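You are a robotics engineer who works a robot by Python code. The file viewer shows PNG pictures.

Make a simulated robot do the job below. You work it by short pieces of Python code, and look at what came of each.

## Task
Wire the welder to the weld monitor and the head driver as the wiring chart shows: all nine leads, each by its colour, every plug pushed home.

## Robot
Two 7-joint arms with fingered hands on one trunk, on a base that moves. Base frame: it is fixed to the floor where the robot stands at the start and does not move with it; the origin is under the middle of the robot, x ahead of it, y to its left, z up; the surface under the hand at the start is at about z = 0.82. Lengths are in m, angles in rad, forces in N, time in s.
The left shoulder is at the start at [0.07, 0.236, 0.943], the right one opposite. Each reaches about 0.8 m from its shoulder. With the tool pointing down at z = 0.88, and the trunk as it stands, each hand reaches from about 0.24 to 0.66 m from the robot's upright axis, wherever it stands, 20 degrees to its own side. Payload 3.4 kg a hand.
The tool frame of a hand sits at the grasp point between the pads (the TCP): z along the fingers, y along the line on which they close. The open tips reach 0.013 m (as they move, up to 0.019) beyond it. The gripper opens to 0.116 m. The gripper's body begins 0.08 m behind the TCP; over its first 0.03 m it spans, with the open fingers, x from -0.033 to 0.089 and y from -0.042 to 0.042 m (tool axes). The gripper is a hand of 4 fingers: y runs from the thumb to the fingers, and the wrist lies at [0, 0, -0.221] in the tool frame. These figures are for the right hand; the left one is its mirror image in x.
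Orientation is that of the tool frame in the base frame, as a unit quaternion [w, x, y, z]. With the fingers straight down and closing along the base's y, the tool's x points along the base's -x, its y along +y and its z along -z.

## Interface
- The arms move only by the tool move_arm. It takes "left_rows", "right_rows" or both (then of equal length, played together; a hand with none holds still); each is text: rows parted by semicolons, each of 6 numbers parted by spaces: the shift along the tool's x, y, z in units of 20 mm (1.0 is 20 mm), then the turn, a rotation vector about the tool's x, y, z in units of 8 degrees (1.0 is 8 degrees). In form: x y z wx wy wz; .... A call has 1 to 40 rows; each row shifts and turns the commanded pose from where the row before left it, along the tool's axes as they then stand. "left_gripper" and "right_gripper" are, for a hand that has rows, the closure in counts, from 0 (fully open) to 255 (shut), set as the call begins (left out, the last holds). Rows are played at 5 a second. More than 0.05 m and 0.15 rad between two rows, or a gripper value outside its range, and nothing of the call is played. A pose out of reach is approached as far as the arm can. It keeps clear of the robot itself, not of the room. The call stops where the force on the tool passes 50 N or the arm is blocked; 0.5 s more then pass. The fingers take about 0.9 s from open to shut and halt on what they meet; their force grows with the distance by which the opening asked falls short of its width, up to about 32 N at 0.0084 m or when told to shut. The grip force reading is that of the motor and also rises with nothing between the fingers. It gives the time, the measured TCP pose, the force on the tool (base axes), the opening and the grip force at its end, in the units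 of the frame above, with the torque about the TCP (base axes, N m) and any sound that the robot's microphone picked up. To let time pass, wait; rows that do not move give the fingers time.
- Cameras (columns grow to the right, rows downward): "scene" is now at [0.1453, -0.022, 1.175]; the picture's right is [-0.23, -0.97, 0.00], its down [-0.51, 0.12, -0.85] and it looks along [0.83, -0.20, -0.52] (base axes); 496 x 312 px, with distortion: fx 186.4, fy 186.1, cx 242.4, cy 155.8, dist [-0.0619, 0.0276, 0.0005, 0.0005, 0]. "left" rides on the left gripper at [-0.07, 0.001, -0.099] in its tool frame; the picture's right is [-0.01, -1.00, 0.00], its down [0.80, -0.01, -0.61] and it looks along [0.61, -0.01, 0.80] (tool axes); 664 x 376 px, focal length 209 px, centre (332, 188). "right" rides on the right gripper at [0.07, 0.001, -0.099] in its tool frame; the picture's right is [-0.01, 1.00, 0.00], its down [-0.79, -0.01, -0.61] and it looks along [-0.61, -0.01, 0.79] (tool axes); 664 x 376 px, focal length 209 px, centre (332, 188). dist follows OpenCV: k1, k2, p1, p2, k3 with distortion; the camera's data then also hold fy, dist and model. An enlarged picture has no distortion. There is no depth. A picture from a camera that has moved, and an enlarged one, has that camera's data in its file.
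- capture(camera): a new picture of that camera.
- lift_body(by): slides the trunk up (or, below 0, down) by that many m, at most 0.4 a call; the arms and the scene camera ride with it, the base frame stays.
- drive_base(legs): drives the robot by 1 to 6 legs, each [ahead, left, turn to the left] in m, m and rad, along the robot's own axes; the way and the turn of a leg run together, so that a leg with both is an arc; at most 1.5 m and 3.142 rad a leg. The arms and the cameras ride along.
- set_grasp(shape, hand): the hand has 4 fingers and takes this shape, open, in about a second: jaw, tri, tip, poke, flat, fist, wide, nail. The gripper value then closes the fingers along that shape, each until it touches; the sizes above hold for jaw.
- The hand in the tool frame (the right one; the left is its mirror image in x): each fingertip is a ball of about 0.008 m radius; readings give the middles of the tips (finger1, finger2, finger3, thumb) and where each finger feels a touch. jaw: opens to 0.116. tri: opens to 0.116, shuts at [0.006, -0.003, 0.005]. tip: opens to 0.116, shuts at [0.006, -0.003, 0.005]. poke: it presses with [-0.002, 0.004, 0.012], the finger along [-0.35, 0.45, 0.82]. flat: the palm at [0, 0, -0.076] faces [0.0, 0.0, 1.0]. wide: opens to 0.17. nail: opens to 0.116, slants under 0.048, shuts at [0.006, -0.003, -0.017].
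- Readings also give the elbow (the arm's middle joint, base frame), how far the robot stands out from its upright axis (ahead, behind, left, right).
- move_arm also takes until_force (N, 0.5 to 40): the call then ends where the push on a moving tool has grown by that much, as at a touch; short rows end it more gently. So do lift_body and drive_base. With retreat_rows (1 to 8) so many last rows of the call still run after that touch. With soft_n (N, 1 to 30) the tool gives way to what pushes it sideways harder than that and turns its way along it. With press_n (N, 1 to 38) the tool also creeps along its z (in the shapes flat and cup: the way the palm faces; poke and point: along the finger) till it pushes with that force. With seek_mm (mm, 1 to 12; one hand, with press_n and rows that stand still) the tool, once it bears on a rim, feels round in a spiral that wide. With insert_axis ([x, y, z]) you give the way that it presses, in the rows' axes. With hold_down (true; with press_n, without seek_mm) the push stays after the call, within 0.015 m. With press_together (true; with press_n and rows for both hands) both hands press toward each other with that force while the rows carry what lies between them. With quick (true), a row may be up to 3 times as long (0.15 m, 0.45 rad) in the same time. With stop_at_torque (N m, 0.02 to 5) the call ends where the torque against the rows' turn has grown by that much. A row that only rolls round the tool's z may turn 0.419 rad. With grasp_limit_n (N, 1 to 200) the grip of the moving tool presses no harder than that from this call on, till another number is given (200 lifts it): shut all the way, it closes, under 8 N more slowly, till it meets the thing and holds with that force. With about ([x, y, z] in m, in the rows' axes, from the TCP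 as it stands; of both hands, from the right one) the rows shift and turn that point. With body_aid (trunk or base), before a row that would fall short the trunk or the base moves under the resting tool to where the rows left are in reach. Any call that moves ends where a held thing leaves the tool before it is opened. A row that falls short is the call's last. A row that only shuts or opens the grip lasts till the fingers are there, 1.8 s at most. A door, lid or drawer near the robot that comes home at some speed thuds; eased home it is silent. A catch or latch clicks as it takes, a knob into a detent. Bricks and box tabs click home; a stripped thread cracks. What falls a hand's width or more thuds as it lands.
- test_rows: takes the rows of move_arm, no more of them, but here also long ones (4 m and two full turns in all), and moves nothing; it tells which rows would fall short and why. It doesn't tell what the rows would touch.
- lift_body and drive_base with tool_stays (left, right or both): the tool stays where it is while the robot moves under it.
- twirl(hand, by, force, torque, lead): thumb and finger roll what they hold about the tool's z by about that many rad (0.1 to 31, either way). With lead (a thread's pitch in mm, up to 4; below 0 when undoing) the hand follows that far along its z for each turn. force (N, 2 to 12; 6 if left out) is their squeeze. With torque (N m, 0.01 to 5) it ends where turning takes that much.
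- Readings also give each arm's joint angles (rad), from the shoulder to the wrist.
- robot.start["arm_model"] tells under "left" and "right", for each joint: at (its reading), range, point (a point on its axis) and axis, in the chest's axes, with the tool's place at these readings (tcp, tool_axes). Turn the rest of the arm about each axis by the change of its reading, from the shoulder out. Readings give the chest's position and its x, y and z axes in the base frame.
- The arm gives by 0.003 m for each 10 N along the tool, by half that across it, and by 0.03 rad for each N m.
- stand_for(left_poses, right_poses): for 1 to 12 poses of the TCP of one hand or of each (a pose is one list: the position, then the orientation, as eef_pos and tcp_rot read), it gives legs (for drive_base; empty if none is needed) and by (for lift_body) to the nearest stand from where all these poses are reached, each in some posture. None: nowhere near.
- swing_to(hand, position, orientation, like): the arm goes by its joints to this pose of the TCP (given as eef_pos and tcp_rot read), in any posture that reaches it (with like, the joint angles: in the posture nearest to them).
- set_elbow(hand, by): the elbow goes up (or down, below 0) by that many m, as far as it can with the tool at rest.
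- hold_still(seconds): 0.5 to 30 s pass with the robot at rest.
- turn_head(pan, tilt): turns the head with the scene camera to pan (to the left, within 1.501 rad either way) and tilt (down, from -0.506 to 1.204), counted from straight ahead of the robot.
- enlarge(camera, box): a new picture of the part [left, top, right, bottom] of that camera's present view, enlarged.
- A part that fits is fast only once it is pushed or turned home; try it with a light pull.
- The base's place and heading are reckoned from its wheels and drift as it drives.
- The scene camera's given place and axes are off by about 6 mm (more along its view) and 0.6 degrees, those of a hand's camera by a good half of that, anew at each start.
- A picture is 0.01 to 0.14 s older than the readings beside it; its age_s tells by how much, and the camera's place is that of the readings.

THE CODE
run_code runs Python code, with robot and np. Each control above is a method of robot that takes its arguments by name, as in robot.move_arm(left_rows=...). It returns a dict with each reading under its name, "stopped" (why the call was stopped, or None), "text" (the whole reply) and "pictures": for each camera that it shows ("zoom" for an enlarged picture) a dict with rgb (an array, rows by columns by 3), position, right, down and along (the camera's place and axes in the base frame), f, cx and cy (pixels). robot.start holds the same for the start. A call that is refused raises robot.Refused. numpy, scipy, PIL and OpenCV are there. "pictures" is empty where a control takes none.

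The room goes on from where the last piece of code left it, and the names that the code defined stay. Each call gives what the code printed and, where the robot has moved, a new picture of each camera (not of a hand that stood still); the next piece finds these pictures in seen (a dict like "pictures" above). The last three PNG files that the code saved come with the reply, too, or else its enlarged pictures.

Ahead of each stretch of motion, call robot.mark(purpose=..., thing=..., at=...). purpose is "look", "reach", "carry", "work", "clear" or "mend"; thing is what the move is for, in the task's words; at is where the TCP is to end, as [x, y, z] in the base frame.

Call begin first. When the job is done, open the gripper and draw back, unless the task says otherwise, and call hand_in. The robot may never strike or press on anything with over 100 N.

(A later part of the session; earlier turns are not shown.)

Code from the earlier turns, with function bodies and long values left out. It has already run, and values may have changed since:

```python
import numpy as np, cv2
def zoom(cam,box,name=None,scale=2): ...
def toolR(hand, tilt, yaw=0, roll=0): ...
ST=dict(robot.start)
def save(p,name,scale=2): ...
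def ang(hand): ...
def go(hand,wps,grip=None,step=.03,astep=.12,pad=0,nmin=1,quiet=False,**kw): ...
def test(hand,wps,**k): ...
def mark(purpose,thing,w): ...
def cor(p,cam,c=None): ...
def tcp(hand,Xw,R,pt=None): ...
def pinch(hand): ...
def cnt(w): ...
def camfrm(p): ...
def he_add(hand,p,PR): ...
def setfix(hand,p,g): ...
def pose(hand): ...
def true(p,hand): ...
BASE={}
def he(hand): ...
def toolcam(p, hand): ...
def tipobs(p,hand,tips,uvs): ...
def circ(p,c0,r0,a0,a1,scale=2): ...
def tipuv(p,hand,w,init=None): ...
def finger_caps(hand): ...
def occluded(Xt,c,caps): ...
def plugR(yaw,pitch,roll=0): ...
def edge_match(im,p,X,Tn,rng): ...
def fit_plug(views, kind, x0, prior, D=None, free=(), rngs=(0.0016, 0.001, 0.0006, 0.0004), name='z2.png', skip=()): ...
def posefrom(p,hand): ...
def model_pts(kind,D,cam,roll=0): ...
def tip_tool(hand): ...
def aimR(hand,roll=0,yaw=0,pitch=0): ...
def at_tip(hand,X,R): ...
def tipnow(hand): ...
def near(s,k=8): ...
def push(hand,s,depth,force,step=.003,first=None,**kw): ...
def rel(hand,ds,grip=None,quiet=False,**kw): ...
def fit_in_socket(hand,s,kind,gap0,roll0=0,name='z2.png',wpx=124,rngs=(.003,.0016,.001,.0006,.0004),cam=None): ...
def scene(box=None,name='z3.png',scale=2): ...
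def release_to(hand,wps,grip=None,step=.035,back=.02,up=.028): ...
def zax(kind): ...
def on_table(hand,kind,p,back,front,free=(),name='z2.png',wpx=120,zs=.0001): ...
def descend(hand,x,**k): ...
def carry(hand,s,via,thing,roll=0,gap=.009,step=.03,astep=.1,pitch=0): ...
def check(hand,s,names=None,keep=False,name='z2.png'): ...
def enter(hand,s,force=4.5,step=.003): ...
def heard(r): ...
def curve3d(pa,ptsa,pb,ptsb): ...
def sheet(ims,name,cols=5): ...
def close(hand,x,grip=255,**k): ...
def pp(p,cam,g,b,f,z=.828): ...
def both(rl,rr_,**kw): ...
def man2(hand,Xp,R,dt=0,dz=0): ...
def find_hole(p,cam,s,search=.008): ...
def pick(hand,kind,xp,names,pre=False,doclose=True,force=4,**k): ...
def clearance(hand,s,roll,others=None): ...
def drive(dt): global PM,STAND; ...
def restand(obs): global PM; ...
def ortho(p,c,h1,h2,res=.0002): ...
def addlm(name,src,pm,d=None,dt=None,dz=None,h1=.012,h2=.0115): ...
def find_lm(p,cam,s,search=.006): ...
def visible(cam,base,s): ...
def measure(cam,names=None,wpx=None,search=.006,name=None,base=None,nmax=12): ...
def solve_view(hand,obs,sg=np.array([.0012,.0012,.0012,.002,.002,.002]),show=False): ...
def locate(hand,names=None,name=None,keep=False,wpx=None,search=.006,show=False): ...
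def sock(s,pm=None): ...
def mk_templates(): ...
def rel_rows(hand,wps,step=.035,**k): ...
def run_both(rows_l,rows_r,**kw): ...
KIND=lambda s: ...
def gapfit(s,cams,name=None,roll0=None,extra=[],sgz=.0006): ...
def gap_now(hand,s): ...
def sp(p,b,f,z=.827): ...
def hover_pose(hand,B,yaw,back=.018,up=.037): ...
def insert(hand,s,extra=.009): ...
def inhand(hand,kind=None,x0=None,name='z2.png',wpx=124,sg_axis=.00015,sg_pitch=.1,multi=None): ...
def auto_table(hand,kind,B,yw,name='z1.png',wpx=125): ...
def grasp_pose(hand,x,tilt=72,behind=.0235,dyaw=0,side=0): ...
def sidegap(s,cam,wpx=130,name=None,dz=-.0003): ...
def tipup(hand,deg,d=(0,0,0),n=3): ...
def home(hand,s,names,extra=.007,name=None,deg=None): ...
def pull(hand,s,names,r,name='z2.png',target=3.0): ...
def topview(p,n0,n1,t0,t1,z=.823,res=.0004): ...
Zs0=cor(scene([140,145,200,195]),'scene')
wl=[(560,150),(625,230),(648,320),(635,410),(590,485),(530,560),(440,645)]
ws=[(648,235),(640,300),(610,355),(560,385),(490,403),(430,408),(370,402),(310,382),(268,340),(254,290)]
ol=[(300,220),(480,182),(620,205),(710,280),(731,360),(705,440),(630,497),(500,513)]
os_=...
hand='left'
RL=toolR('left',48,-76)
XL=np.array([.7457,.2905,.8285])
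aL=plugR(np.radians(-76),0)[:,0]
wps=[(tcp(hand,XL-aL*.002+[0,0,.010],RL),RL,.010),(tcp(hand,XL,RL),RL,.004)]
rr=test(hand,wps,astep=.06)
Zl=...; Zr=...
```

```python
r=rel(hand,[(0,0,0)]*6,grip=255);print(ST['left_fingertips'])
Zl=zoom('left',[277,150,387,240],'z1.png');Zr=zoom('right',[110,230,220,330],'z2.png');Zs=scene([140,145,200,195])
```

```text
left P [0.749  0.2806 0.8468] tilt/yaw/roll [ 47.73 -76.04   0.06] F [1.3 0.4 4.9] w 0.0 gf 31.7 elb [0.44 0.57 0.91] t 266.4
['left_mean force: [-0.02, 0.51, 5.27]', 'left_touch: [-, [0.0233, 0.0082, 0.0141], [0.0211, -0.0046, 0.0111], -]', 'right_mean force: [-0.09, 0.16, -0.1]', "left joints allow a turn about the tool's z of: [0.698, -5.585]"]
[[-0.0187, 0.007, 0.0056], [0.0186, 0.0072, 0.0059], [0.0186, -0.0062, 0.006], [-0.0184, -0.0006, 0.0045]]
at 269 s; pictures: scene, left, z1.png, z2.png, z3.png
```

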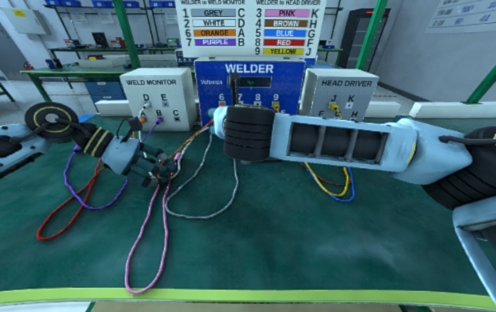

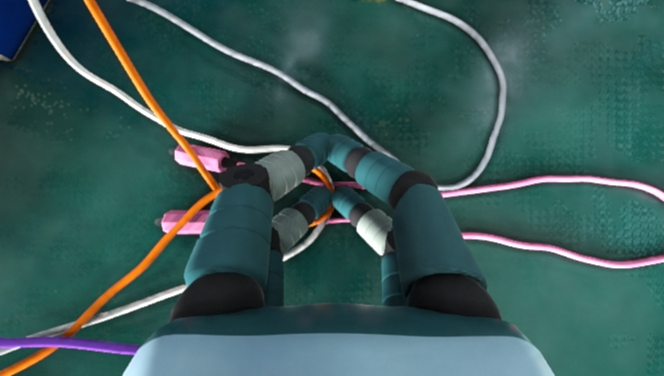

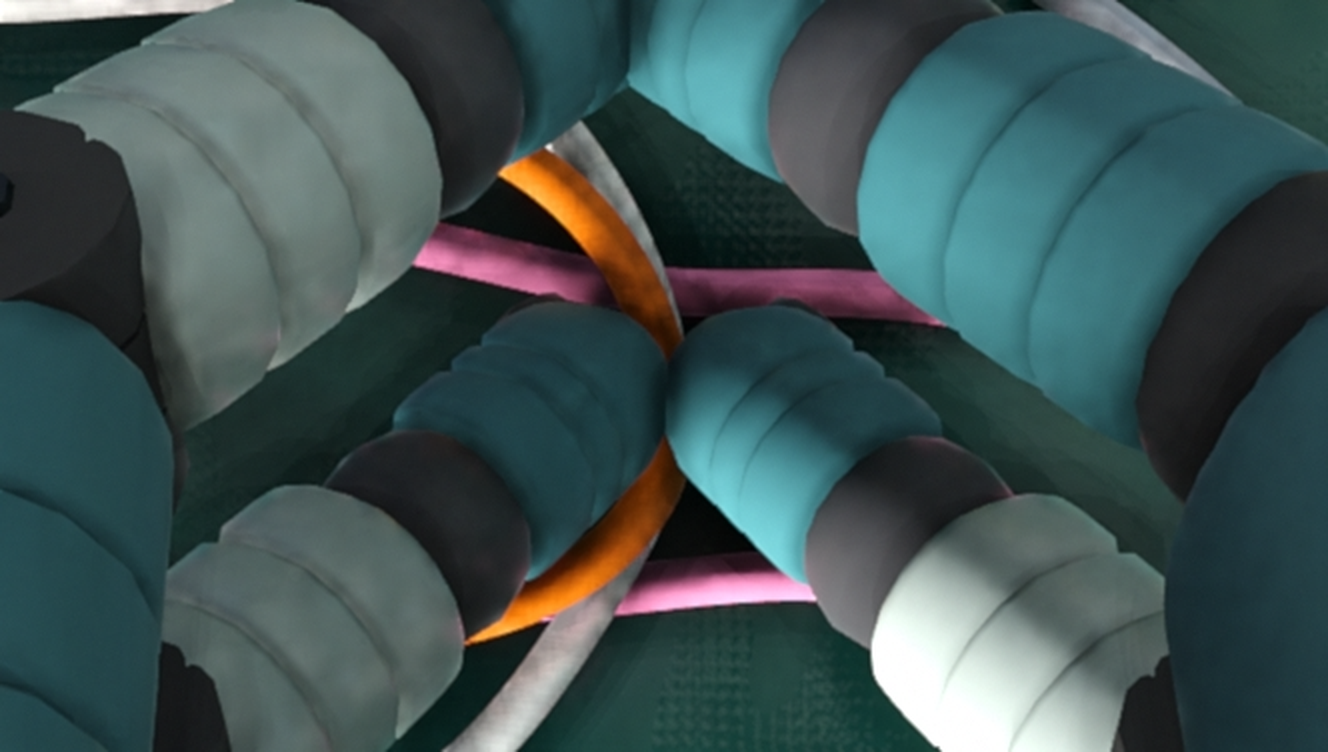

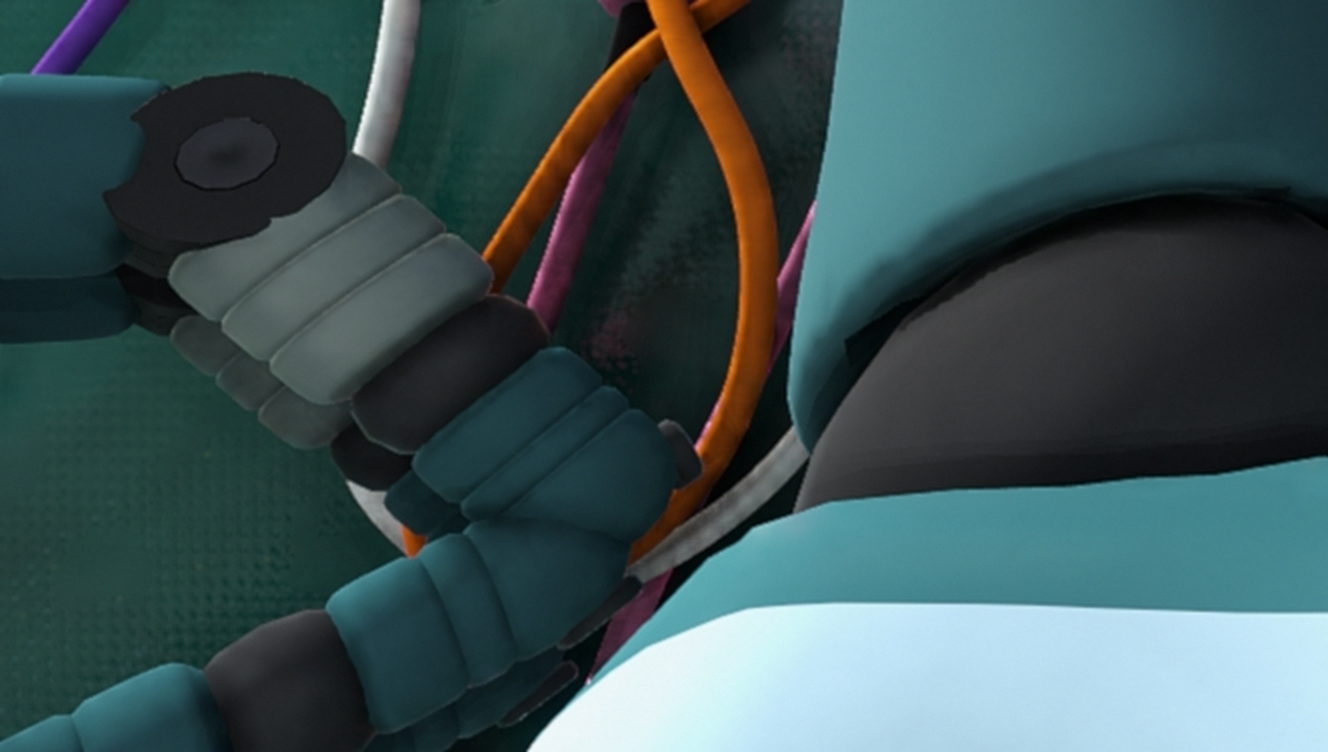

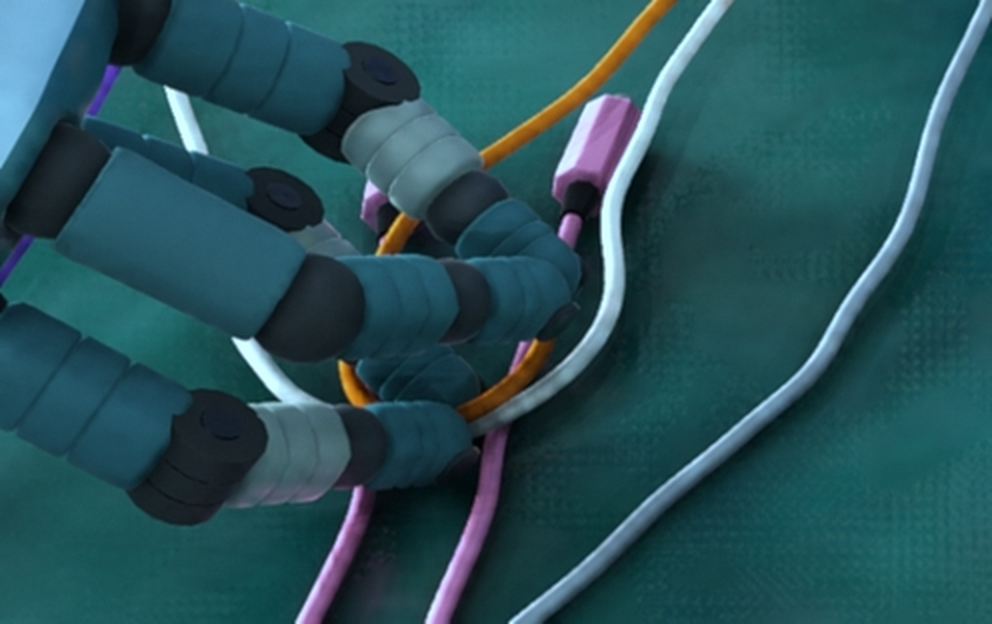

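```python
P,R=pose(hand)
mark('carry','white and orange cords, held up off the pink plugs',P+[.018,0,.045])
r=go(hand,[(P+[.003,0,.014],R,.007),(P+[.018,0,.045],R,.014)]);print(ST['left_fingertips'])
Zl=zoom('left',[232,110,432,290],'z1.png');Zr=zoom('right',[60,180,260,330],'z2.png');Zs=scene([125,125,215,205])
```

```text
left P [0.7649 0.2807 0.8904] tilt/yaw/roll [ 47.66 -75.92  -0.08] F [-0.4  0.8 -0.6] w 0.0 gf 31.9 elb [0.47 0.56 0.93] t 271.9
["left joints allow a turn about the tool's z of: [0.698, -5.76]"]
[[-0.0187, 0.007, 0.0056], [0.0186, 0.0072, 0.0059], [0.0186, -0.0062, 0.006], [-0.0184, -0.0006, 0.0045]]
at 275 s; pictures: scene, left, z1.png, z2.png, z3.png
```

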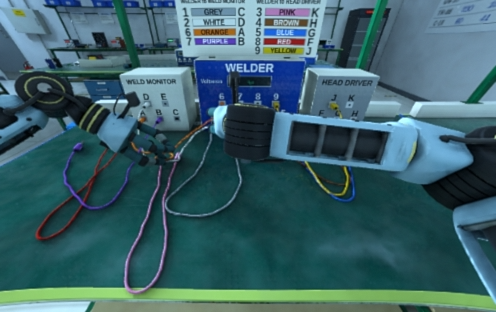

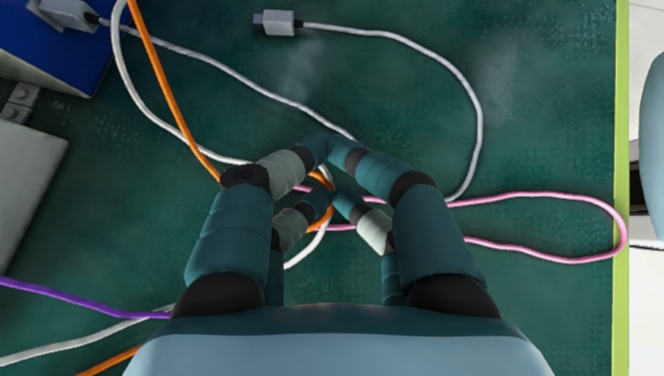

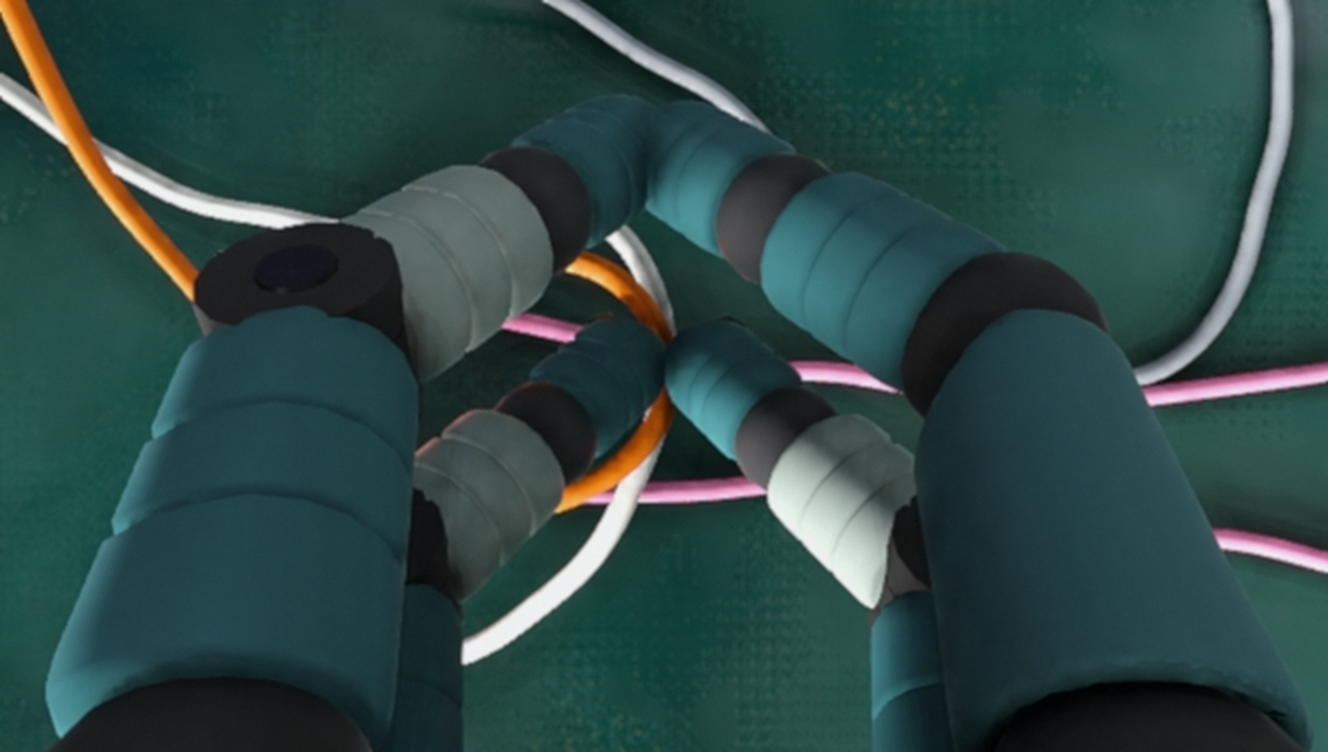

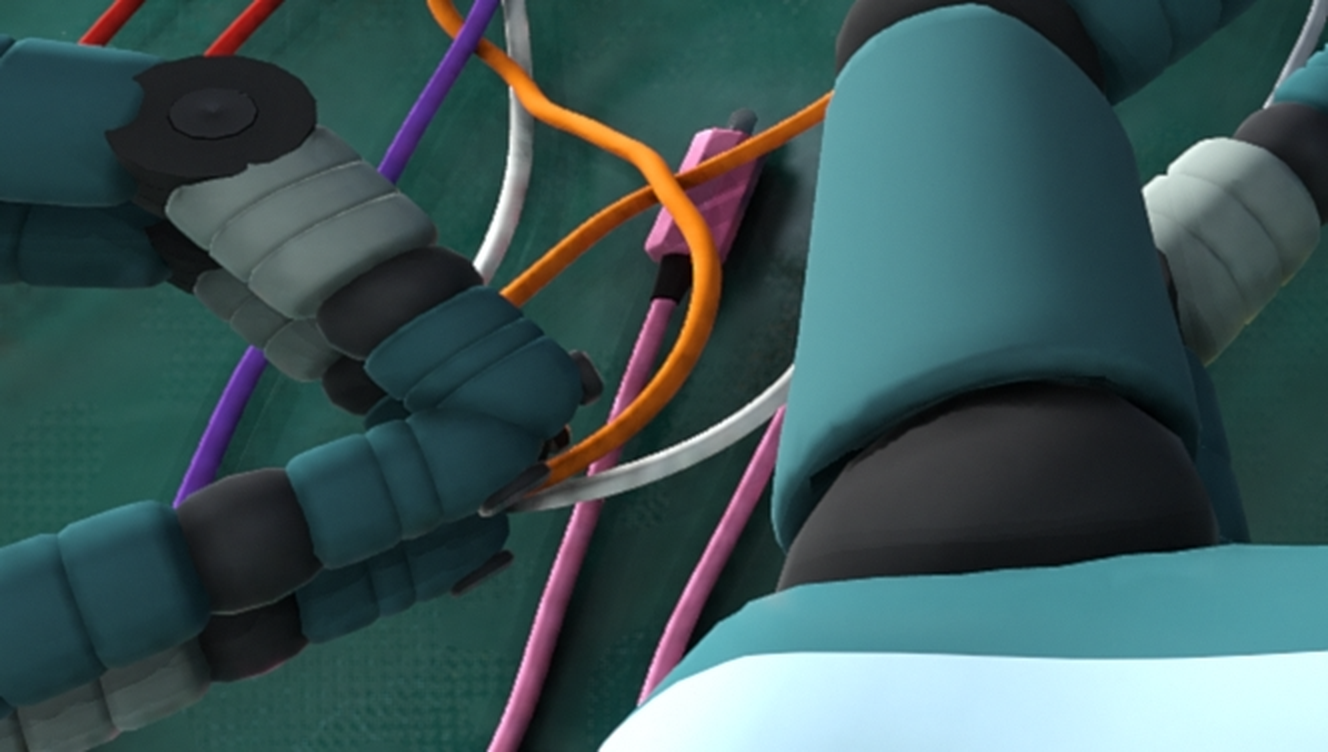

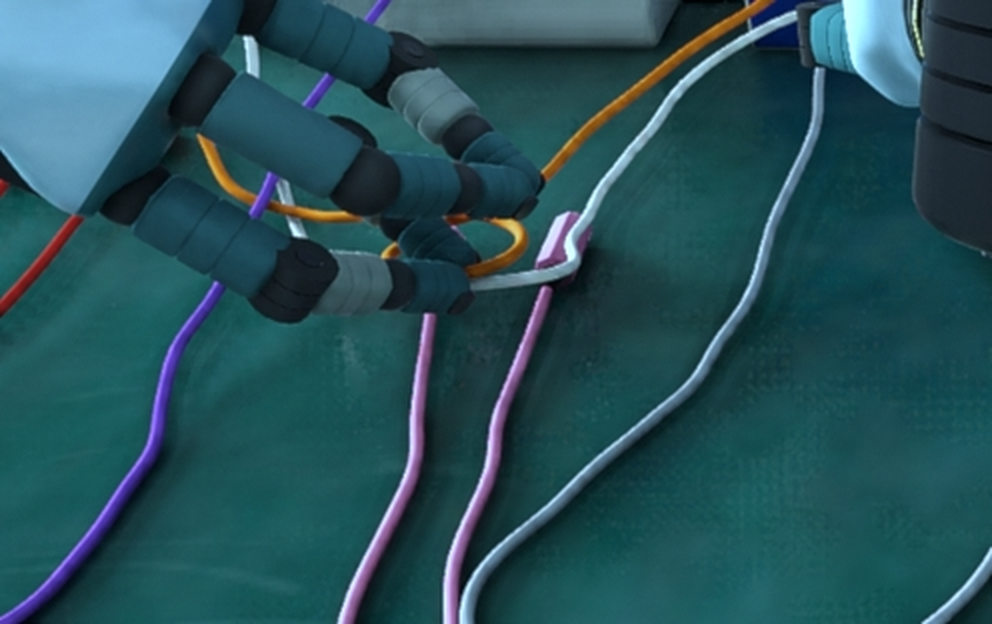

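```python
R1=toolR('left',52,-70);R2=toolR('left',58,-58)
X2=np.array([.895,.312,1.015])
wps=[(tcp(hand,[.81,.297,.955],R1),R1,.02),(tcp(hand,X2,R2),R2,.02)]
rr=test(hand,wps);print(man2('left',X2,R2))
if 'every row' in rr['text']:
    mark('carry','white and orange cords, held up off the pink plugs',wps[-1][0])
    r=go(hand,wps);print(ST['left_joint angles'])
    Zs=scene([125,95,235,205],'z3.png',3);save(robot.capture(camera='right')['pictures']['right'],'z2.png',2)
```

```text
12 rows: every row is in reach
left fingertips at the last pose, as now bent (base frame): [[0.959, 0.0, 1.047], [0.956, 0.019, 1.015], [0.941, 0.016, 1.015], [0.951, -0.001, 1.048]]
-20:z0.99/m0.62 -10:z1.01/m0.67 0:z1.02/m0.63 10:z1.03/m0.57 20:z1.05/m0.41 30:z1.06/m0.21 40:z1.07/m-0.30 50:z1.08/m-0.30
left P [0.8985 0.3086 1.0338] tilt/yaw/roll [ 58.02 -58.34   0.  ] F [-0.6 -0.4  0.2] w 0.0 gf 32.3 elb [0.54 0.48 0.99] t 280.3
["left joints allow a turn about the tool's z of: [0.698, -5.585]"]
[1.967, 0.679, -1.335, 0.834, -0.949, 1.386, -2.286]
at 282 s; pictures: scene, left, z3.png, z2.png
```

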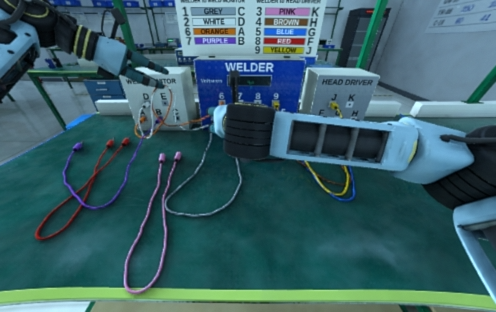

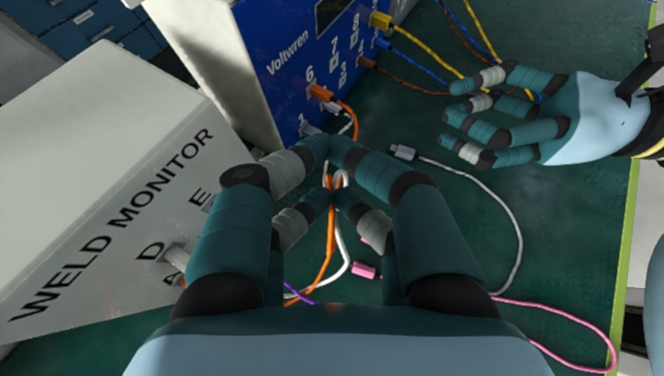

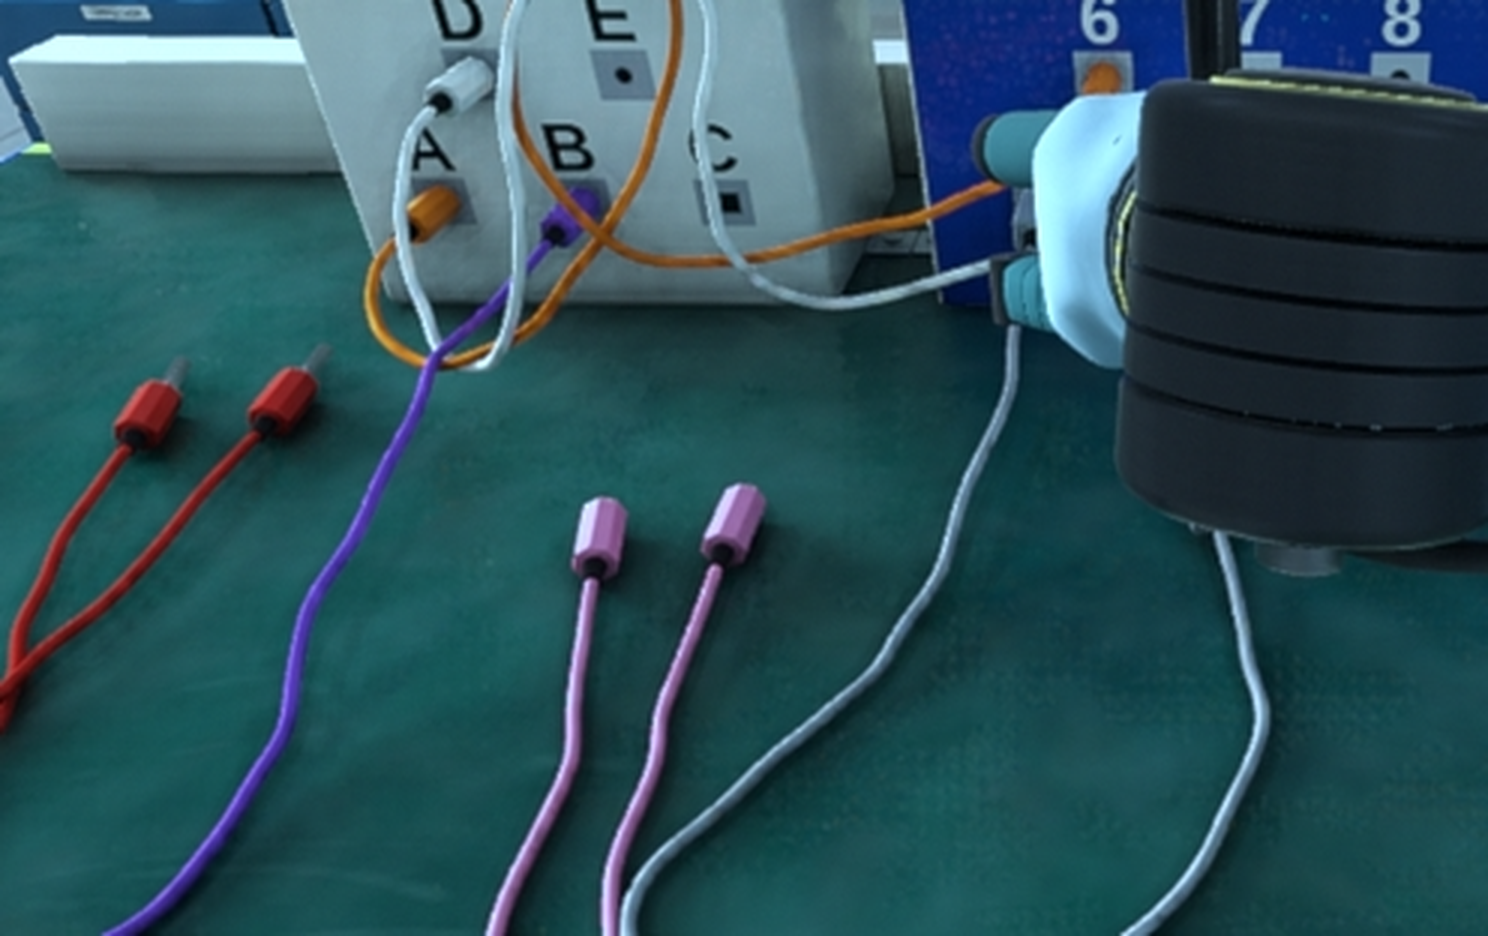

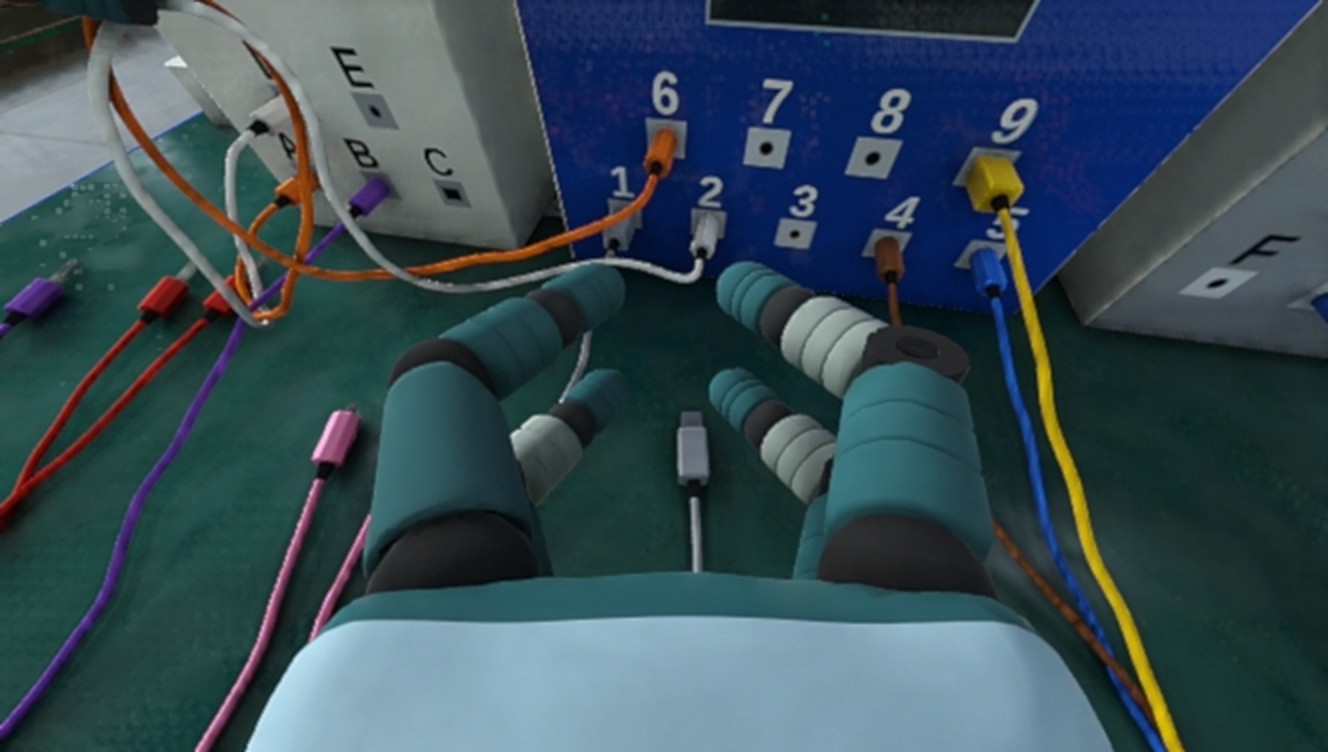

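```python
k=2/3;q=cor(Zs,'scene')
B,yw=sp(q,(724*k,549*k),(745*k,503*k));print(B,yw)
BL,ywL=sp(q,(595*k,562*k),(604*k,516*k));print(BL,ywL)
hand='right';P,R=hover_pose(hand,B,18,back=.018,up=.042)
X=np.array([B[0]+.006,B[1]+.001,.828])
wps=[(P+[0,-.04,.022],R),(P,R,.02)]
rr=test(hand,wps+[(tcp(hand,X,R),R,.01)])
if 'every row' in rr['text']:
    mark('reach','pink lead, first plug',P)
    r=go(hand,wps);print(ST['right_joint angles']);locate(hand)
    xp,q=auto_table(hand,'bar',B,yw);save(BASE[hand],'z2.png',2)
```

```text
[0.828  0.2839 0.827 ] 2.2973493446013324
[0.8198 0.3248 0.827 ] 14.624442540014163
13 rows: every row is in reach
right fingertips at the last pose, as now bent (base frame): [[0.89, -0.009, 0.864], [0.878, -0.009, 0.828], [0.88, 0.033, 0.828], [0.891, 0.033, 0.864]]
right P [0.8094 0.278  0.8889] tilt/yaw/roll [71.77 17.66  0.18] F [-0.  -0.6 -0.1] w 0.0272 gf 0.1 elb [ 0.6  -0.09  0.96] t 286.5
["right joints allow a turn about the tool's z of: [3.316, -2.618]"]
[1.819, -0.091, -1.6, 1.532, -2.58, 1.316, -0.035]
right used l1 lC C 7 lB l3 3 lA | bad l2
  view err [-0.8  0.8  0.3] [ 0.02 -0.01 -0.02] res 0.5 pinch [0.8095 0.2796 0.8685] [72.01 17.6   0.14]
plug front [0.8573 0.2857 0.827 ] yaw/pitch/roll [ 2.9  0.  -0.6] (96, 100)
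at 292 s; pictures: scene, right, z1.png, z2.png
```

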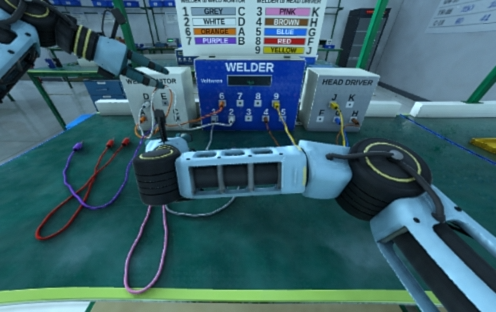

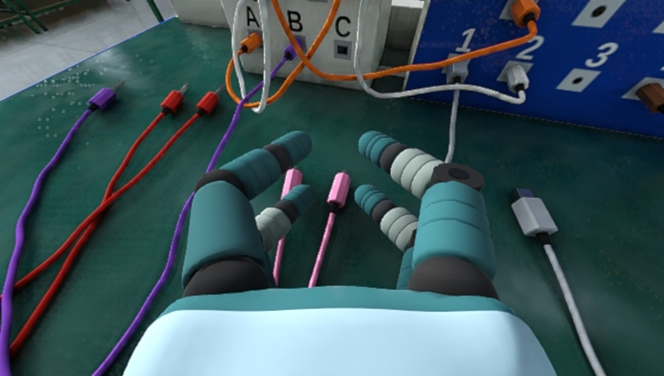

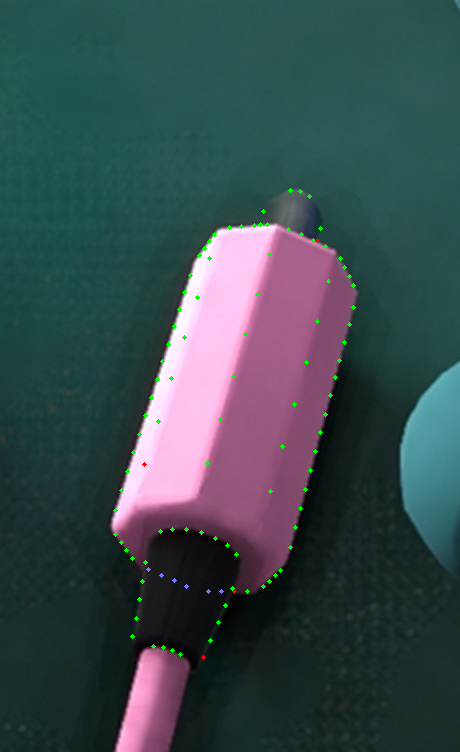

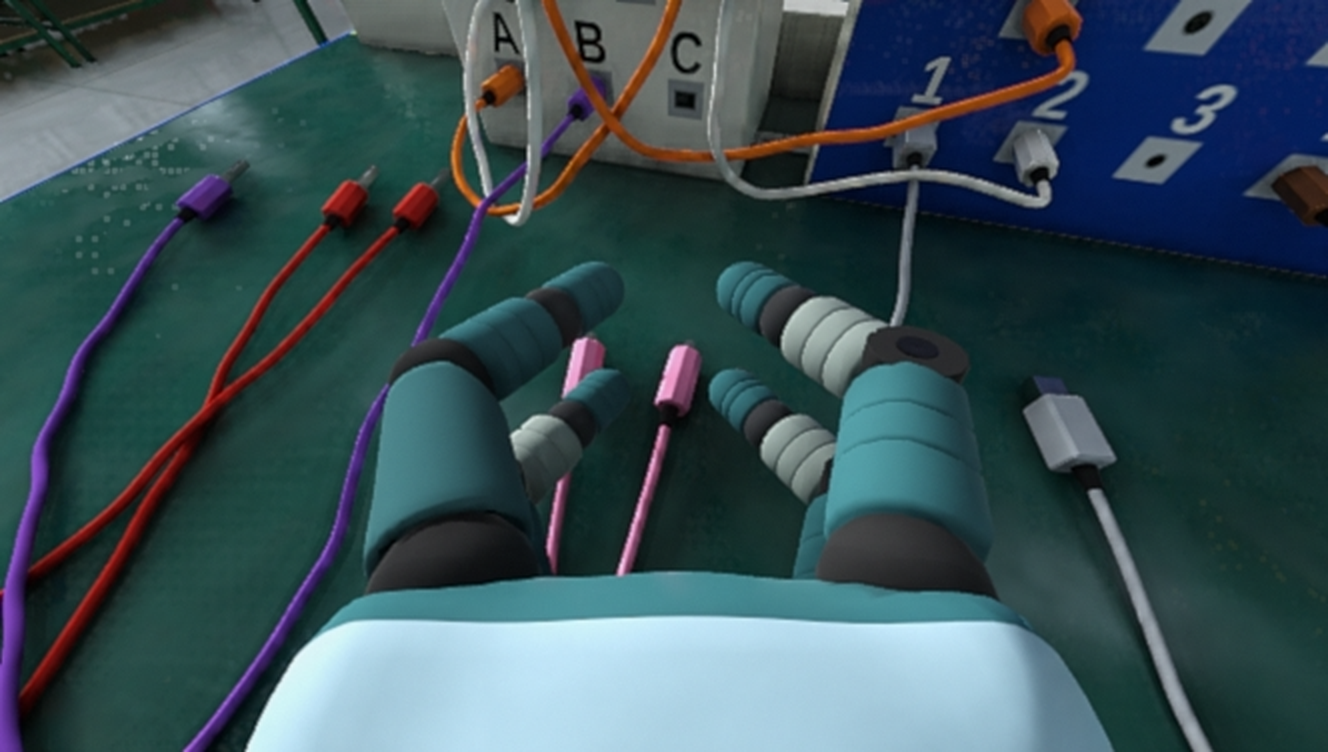

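```python
def inhand_multi(hand,kind,x2,name='z2.png'):
    hy=np.radians(ang(hand)[1]);pv=pinch(hand);best=None
    import io,contextlib
    for f in (0,.5,1):
        yw=x2[3]+f*(hy-x2[3]);a=plugR(yw,0)[:,0];x0=np.array(x2,float);x0[3]=yw;x0[:2]=(pv+a*.023)[:2]
        b=io.StringIO()
        with contextlib.redirect_stdout(b): inhand(hand,kind,x0,name=None)
        n=int(b.getvalue().rsplit('(',1)[1].split(',')[0])
        if best is None or n>best[0]: best=(n,x0)
    return inhand(hand,kind,best[1],name=name)
kk=dict(dyaw=9,side=-.001,behind=.0235)
X,Rg=grasp_pose(hand,xp,**kk);rr=test(hand,[(tcp(hand,X,Rg),Rg,.008)]);print(man2(hand,X,Rg))
if 'every row' in rr['text']:
    mark('reach','pink lead, first plug',tcp(hand,X,Rg))
    x2=pick(hand,'bar',xp,None,doclose=False,**kk);save(BASE[hand],'z3.png',2)
```

```text
7 rows: every row is in reach
right fingertips at the last pose, as now bent (base frame): [[0.889, -0.013, 0.864], [0.877, -0.012, 0.828], [0.882, 0.03, 0.827], [0.893, 0.029, 0.864]]
-20:z0.85/m-0.18 -10:z0.88/m-0.05 0:z0.91/m0.07 10:z0.93/m0.19 20:z0.96/m0.19 30:z0.99/m0.16 40:z1.01/m0.12 50:z1.03/m0.07
right P [0.8346 0.2812 0.8468] tilt/yaw/roll [71.59 12.21 -0.13] F [ 0.   0.  -0.8] w 0.0272 gf 0.1 elb [ 0.59 -0.07  0.94] t 297.2
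["right joints allow a turn about the tool's z of: [3.142, -2.094]"]
right used C 3 | bad 
  view err [-0.1  1.   0.4] [ 0.09 -0.02  0.02] res 0.1 pinch [0.8332 0.282  0.8286] [71.75 12.1  -0.16]
pinch error [-0.7 -1.5  0.7] [1.752, -0.188, -1.676, 1.374, -2.635, 1.325, 0.024]
plug moved [-0.5 -0.5  0.5] 0.2 (96, 100)
NOT CLOSED [-0.0001 -0.0019  0.0007]
at 300 s; pictures: scene, right, z1.png, z3.png
```

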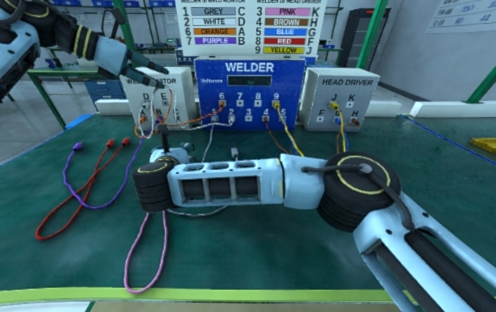

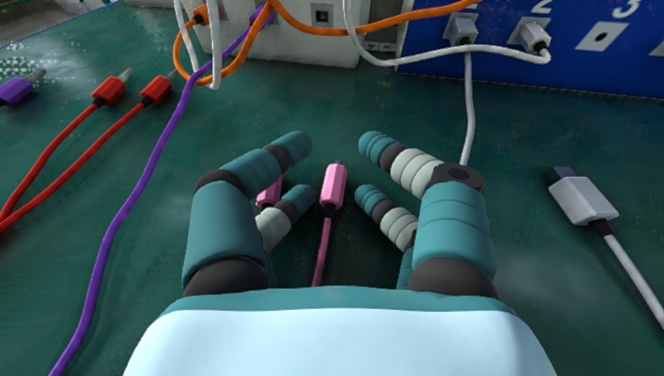

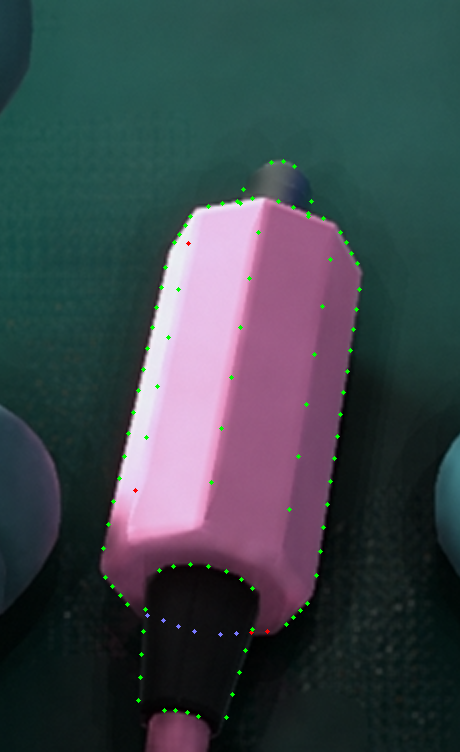

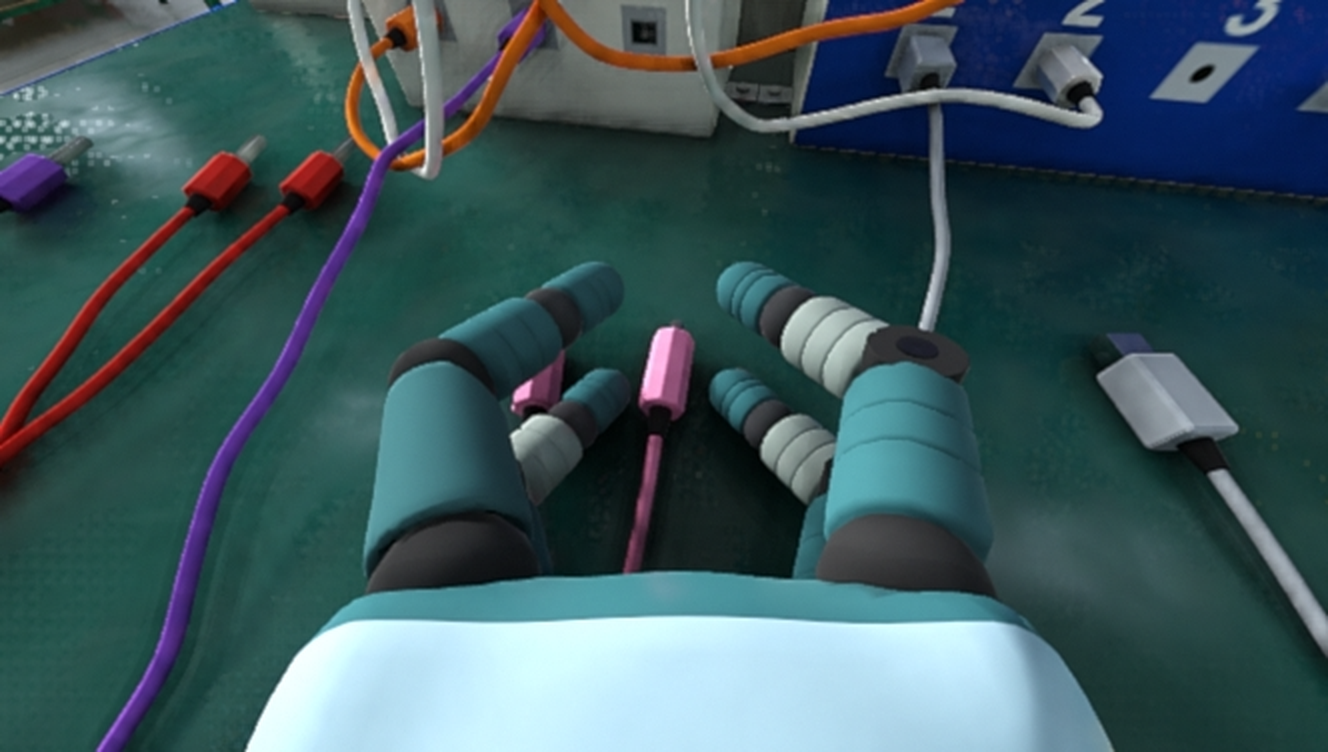

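```python
r=close(hand,x2,**{**kk,'side':-.001});locate(hand);inhand_multi(hand,'bar',x2)
s='K';print(clearance(hand,s,0));print(ang(hand))
```

```text
right P [0.8355 0.2819 0.8467] tilt/yaw/roll [71.59 12.21 -0.13] F [-0.2  0.2 -0.7] w 0.004 gf 31.6 elb [ 0.59 -0.06  0.94] t 303.5
['right_touch: [-, [-0.0181, 0.0092, 0.0042], [-0.0188, -0.0058, 0.0037], -]'] [[0.0194, 0.0036, 0.0036], [-0.0185, 0.0142, 0.0043], [-0.019, -0.0105, 0.0043], [0.0198, -0.0045, 0.0028]]
right used C 3 | bad 
  view err [-0.2  0.5  1.3] [-0.03 -0.04  0.02] res 0.1 pinch [0.8344 0.2835 0.8283] [71.69 11.97 -0.19]
held: yaw/pitch/roll [ 9.4 -0.6  9.3] pinch behind front 22.0 tip [0.8652 0.287  0.8272] in tool [-10.3   3.   34.7] size 7.61 (70, 74)
{'G': np.float64(42.0), 'H': np.float64(41.7), 'J': np.float64(12.7)}
[71.69 11.97 -0.19]
at 312 s; pictures: scene, right, z2.png
```

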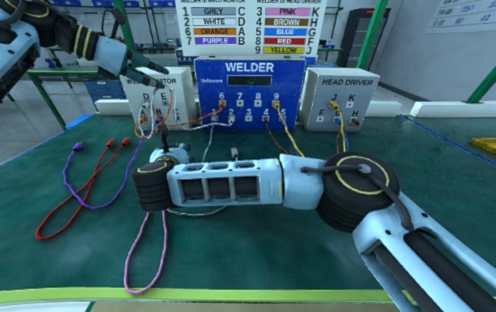

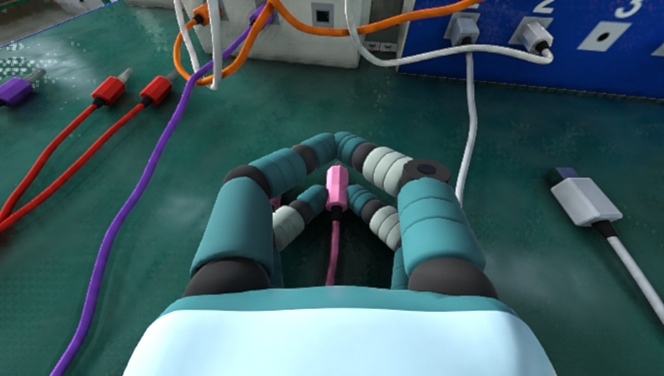

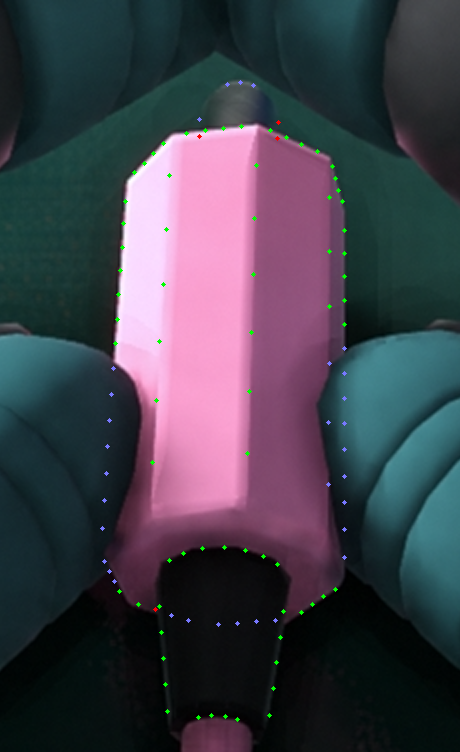

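```python
s='3';print(clearance(hand,s,0));t0=tipnow(hand);S=sock(s)
r=carry(hand,s,[t0+[0,-.004,.025],[.872,.22,.885],[.905,.12,.893],[.965,.082,.882],S+[-.024,0,.002]],'pink lead to socket 3')
check(hand,s,keep=True);save(BASE[hand],'z3.png',2)
```

```text
{'4': np.float64(8.6), '2': np.float64(12.7)}
14 rows: every row is in reach
right fingertips at the last pose, as now bent (base frame): [[0.967, -0.235, 0.905], [0.953, -0.241, 0.869], [0.959, -0.219, 0.869], [0.968, -0.226, 0.905]]
right P [0.9815 0.0795 0.8885] tilt/yaw/roll [72.6   3.04  0.08] F [ 0.4 -0.1 -0.2] w 0.004 gf 31.4 elb [ 0.61 -0.19  0.95] t 317.4
['right_touch: [-, [-0.0175, 0.0086, 0.0041], [-0.0193, -0.0061, 0.0043], -]', "right joints allow a turn about the tool's z of: [3.491, -3.316]"]
[1.758, 0.264, -1.644, 1.344, -2.606, 1.068, -0.192]
right used l8 l7 8 7 l9 l6 l4 l2 | bad l5 l1 C
  view err [-1.4  0.9 -0.6] [-0.04 -0.04 -0.06] res 0.9 pinch [0.9816 0.0807 0.8693] [72.76  2.96 -0.  ]
held: yaw/pitch/roll [1.2 0.9 9.4] pinch behind front 22.0 tip [1.0127 0.0796 0.8689] in tool [-10.1   2.7  34.6] size 7.62 (67, 74)
tip - socket [-8.4  0.5 -0.9]
at 324 s; pictures: scene, right, z2.png, z3.png
```

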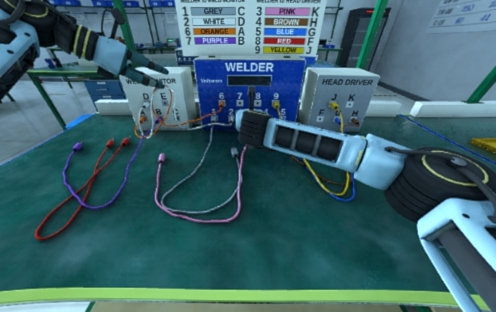

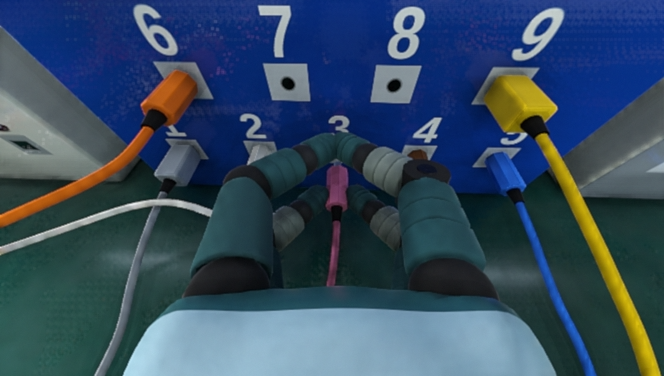

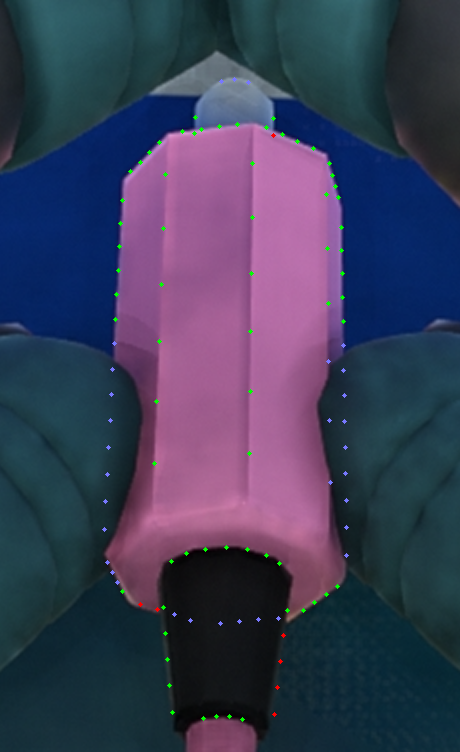

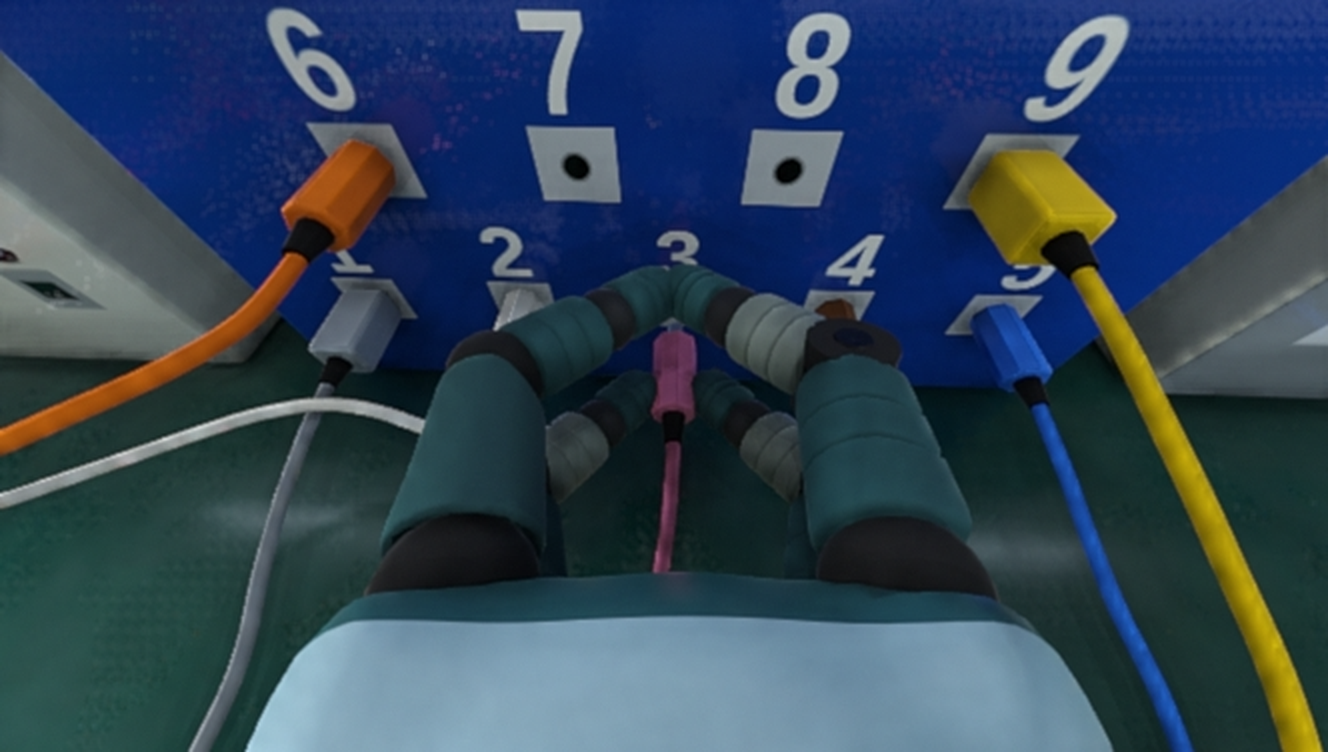

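```python
ok=insert(hand,s);print(ok);Zs=scene([140,130,260,235],'z3.png',3)
```

```text
right P [0.9956 0.0804 0.8884] tilt/yaw/roll [72.69  3.05  0.09] F [ 0.6 -0.4  0. ] w 0.004 gf 31.8 elb [ 0.6  -0.18  0.94] t 326.8
STOPPED stopped in row 7 (right hand): the force on the tool changed by as much as was asked; the commanded pose now lies on the row's line, as far along as the tool got
['right_touch: [-, [-0.0184, 0.009, 0.0044], [-0.019, -0.0056, 0.0042], -]', "right joints allow a turn about the tool's z of: [3.491, -3.316]", "stopped in row 7 (right hand): the force on the tool changed by as much as was asked; the commanded pose now lies on the row's line, as far along as the tool got"]
depth by reading 5.7 of 9.0
right used l8 l7 8 7 l9 l6 | bad l5 l1
  view err [ 0.2  0.7 -1.1] [-0.04 -0.02 -0.07] res 0.8 pinch [0.9943 0.0806 0.8691] [72.83  2.88 -0.02]
held: yaw/pitch/roll [0.6 1.  9.4] pinch behind front 22.1 tip [1.0254 0.0793 0.8689] in tool [-10.1   2.9  34.7] size 7.62 (66, 75)
tip - socket [ 4.4  0.1 -1. ]
right P [1.0013 0.0793 0.8879] tilt/yaw/roll [73.28  2.76 -0.2 ] F [-16.   -2.5  -1.9] w 0.0041 gf 32.7 elb [ 0.61 -0.17  0.94] t 335.2
tip clearance 3.9, tilt up 1.7 ['heard: snap'] mean F [-15.1  -2.4  -1.5] torque [-0.02  0.17 -0.09]
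right used l8 l7 8 7 l9 l6 | bad 3 l5 l1
  view err [-0.4  1.9 -0.6] [ 0.06 -0.03 -0.07] res 0.9 pinch [1.0008 0.0807 0.8697] [73.44  2.84 -0.25]
held: yaw/pitch/roll [ 0.5 -0.2  9. ] pinch behind front 21.2 tip [1.031  0.0793 0.8687] in tool [-11.3   2.9  34.1] size 7.61 (67, 73)
tip - socket [10.   0.1 -1.1]
gap under load -0.09
pull F [ 2.9 -0.   1.1] []
right used l8 l7 8 7 l9 l6 | bad 3 l5 l1
  view err [ 0.2  0.2 -0.1] [-0.12 -0.04 -0.06] res 1.0 pinch [1.     0.0804 0.8692] [73.96  2.81 -0.26]
held: yaw/pitch/roll [1.1 0.7 9.1] pinch behind front 22.1 tip [1.0311 0.0793 0.8688] in tool [-10.8   2.6  35. ] size 7.60 (66, 73)
depth after pull [10.1  0.1 -1. ] gap -0.11
True
at 349 s; pictures: scene, right, z1.png, z2.png, z3.png
```

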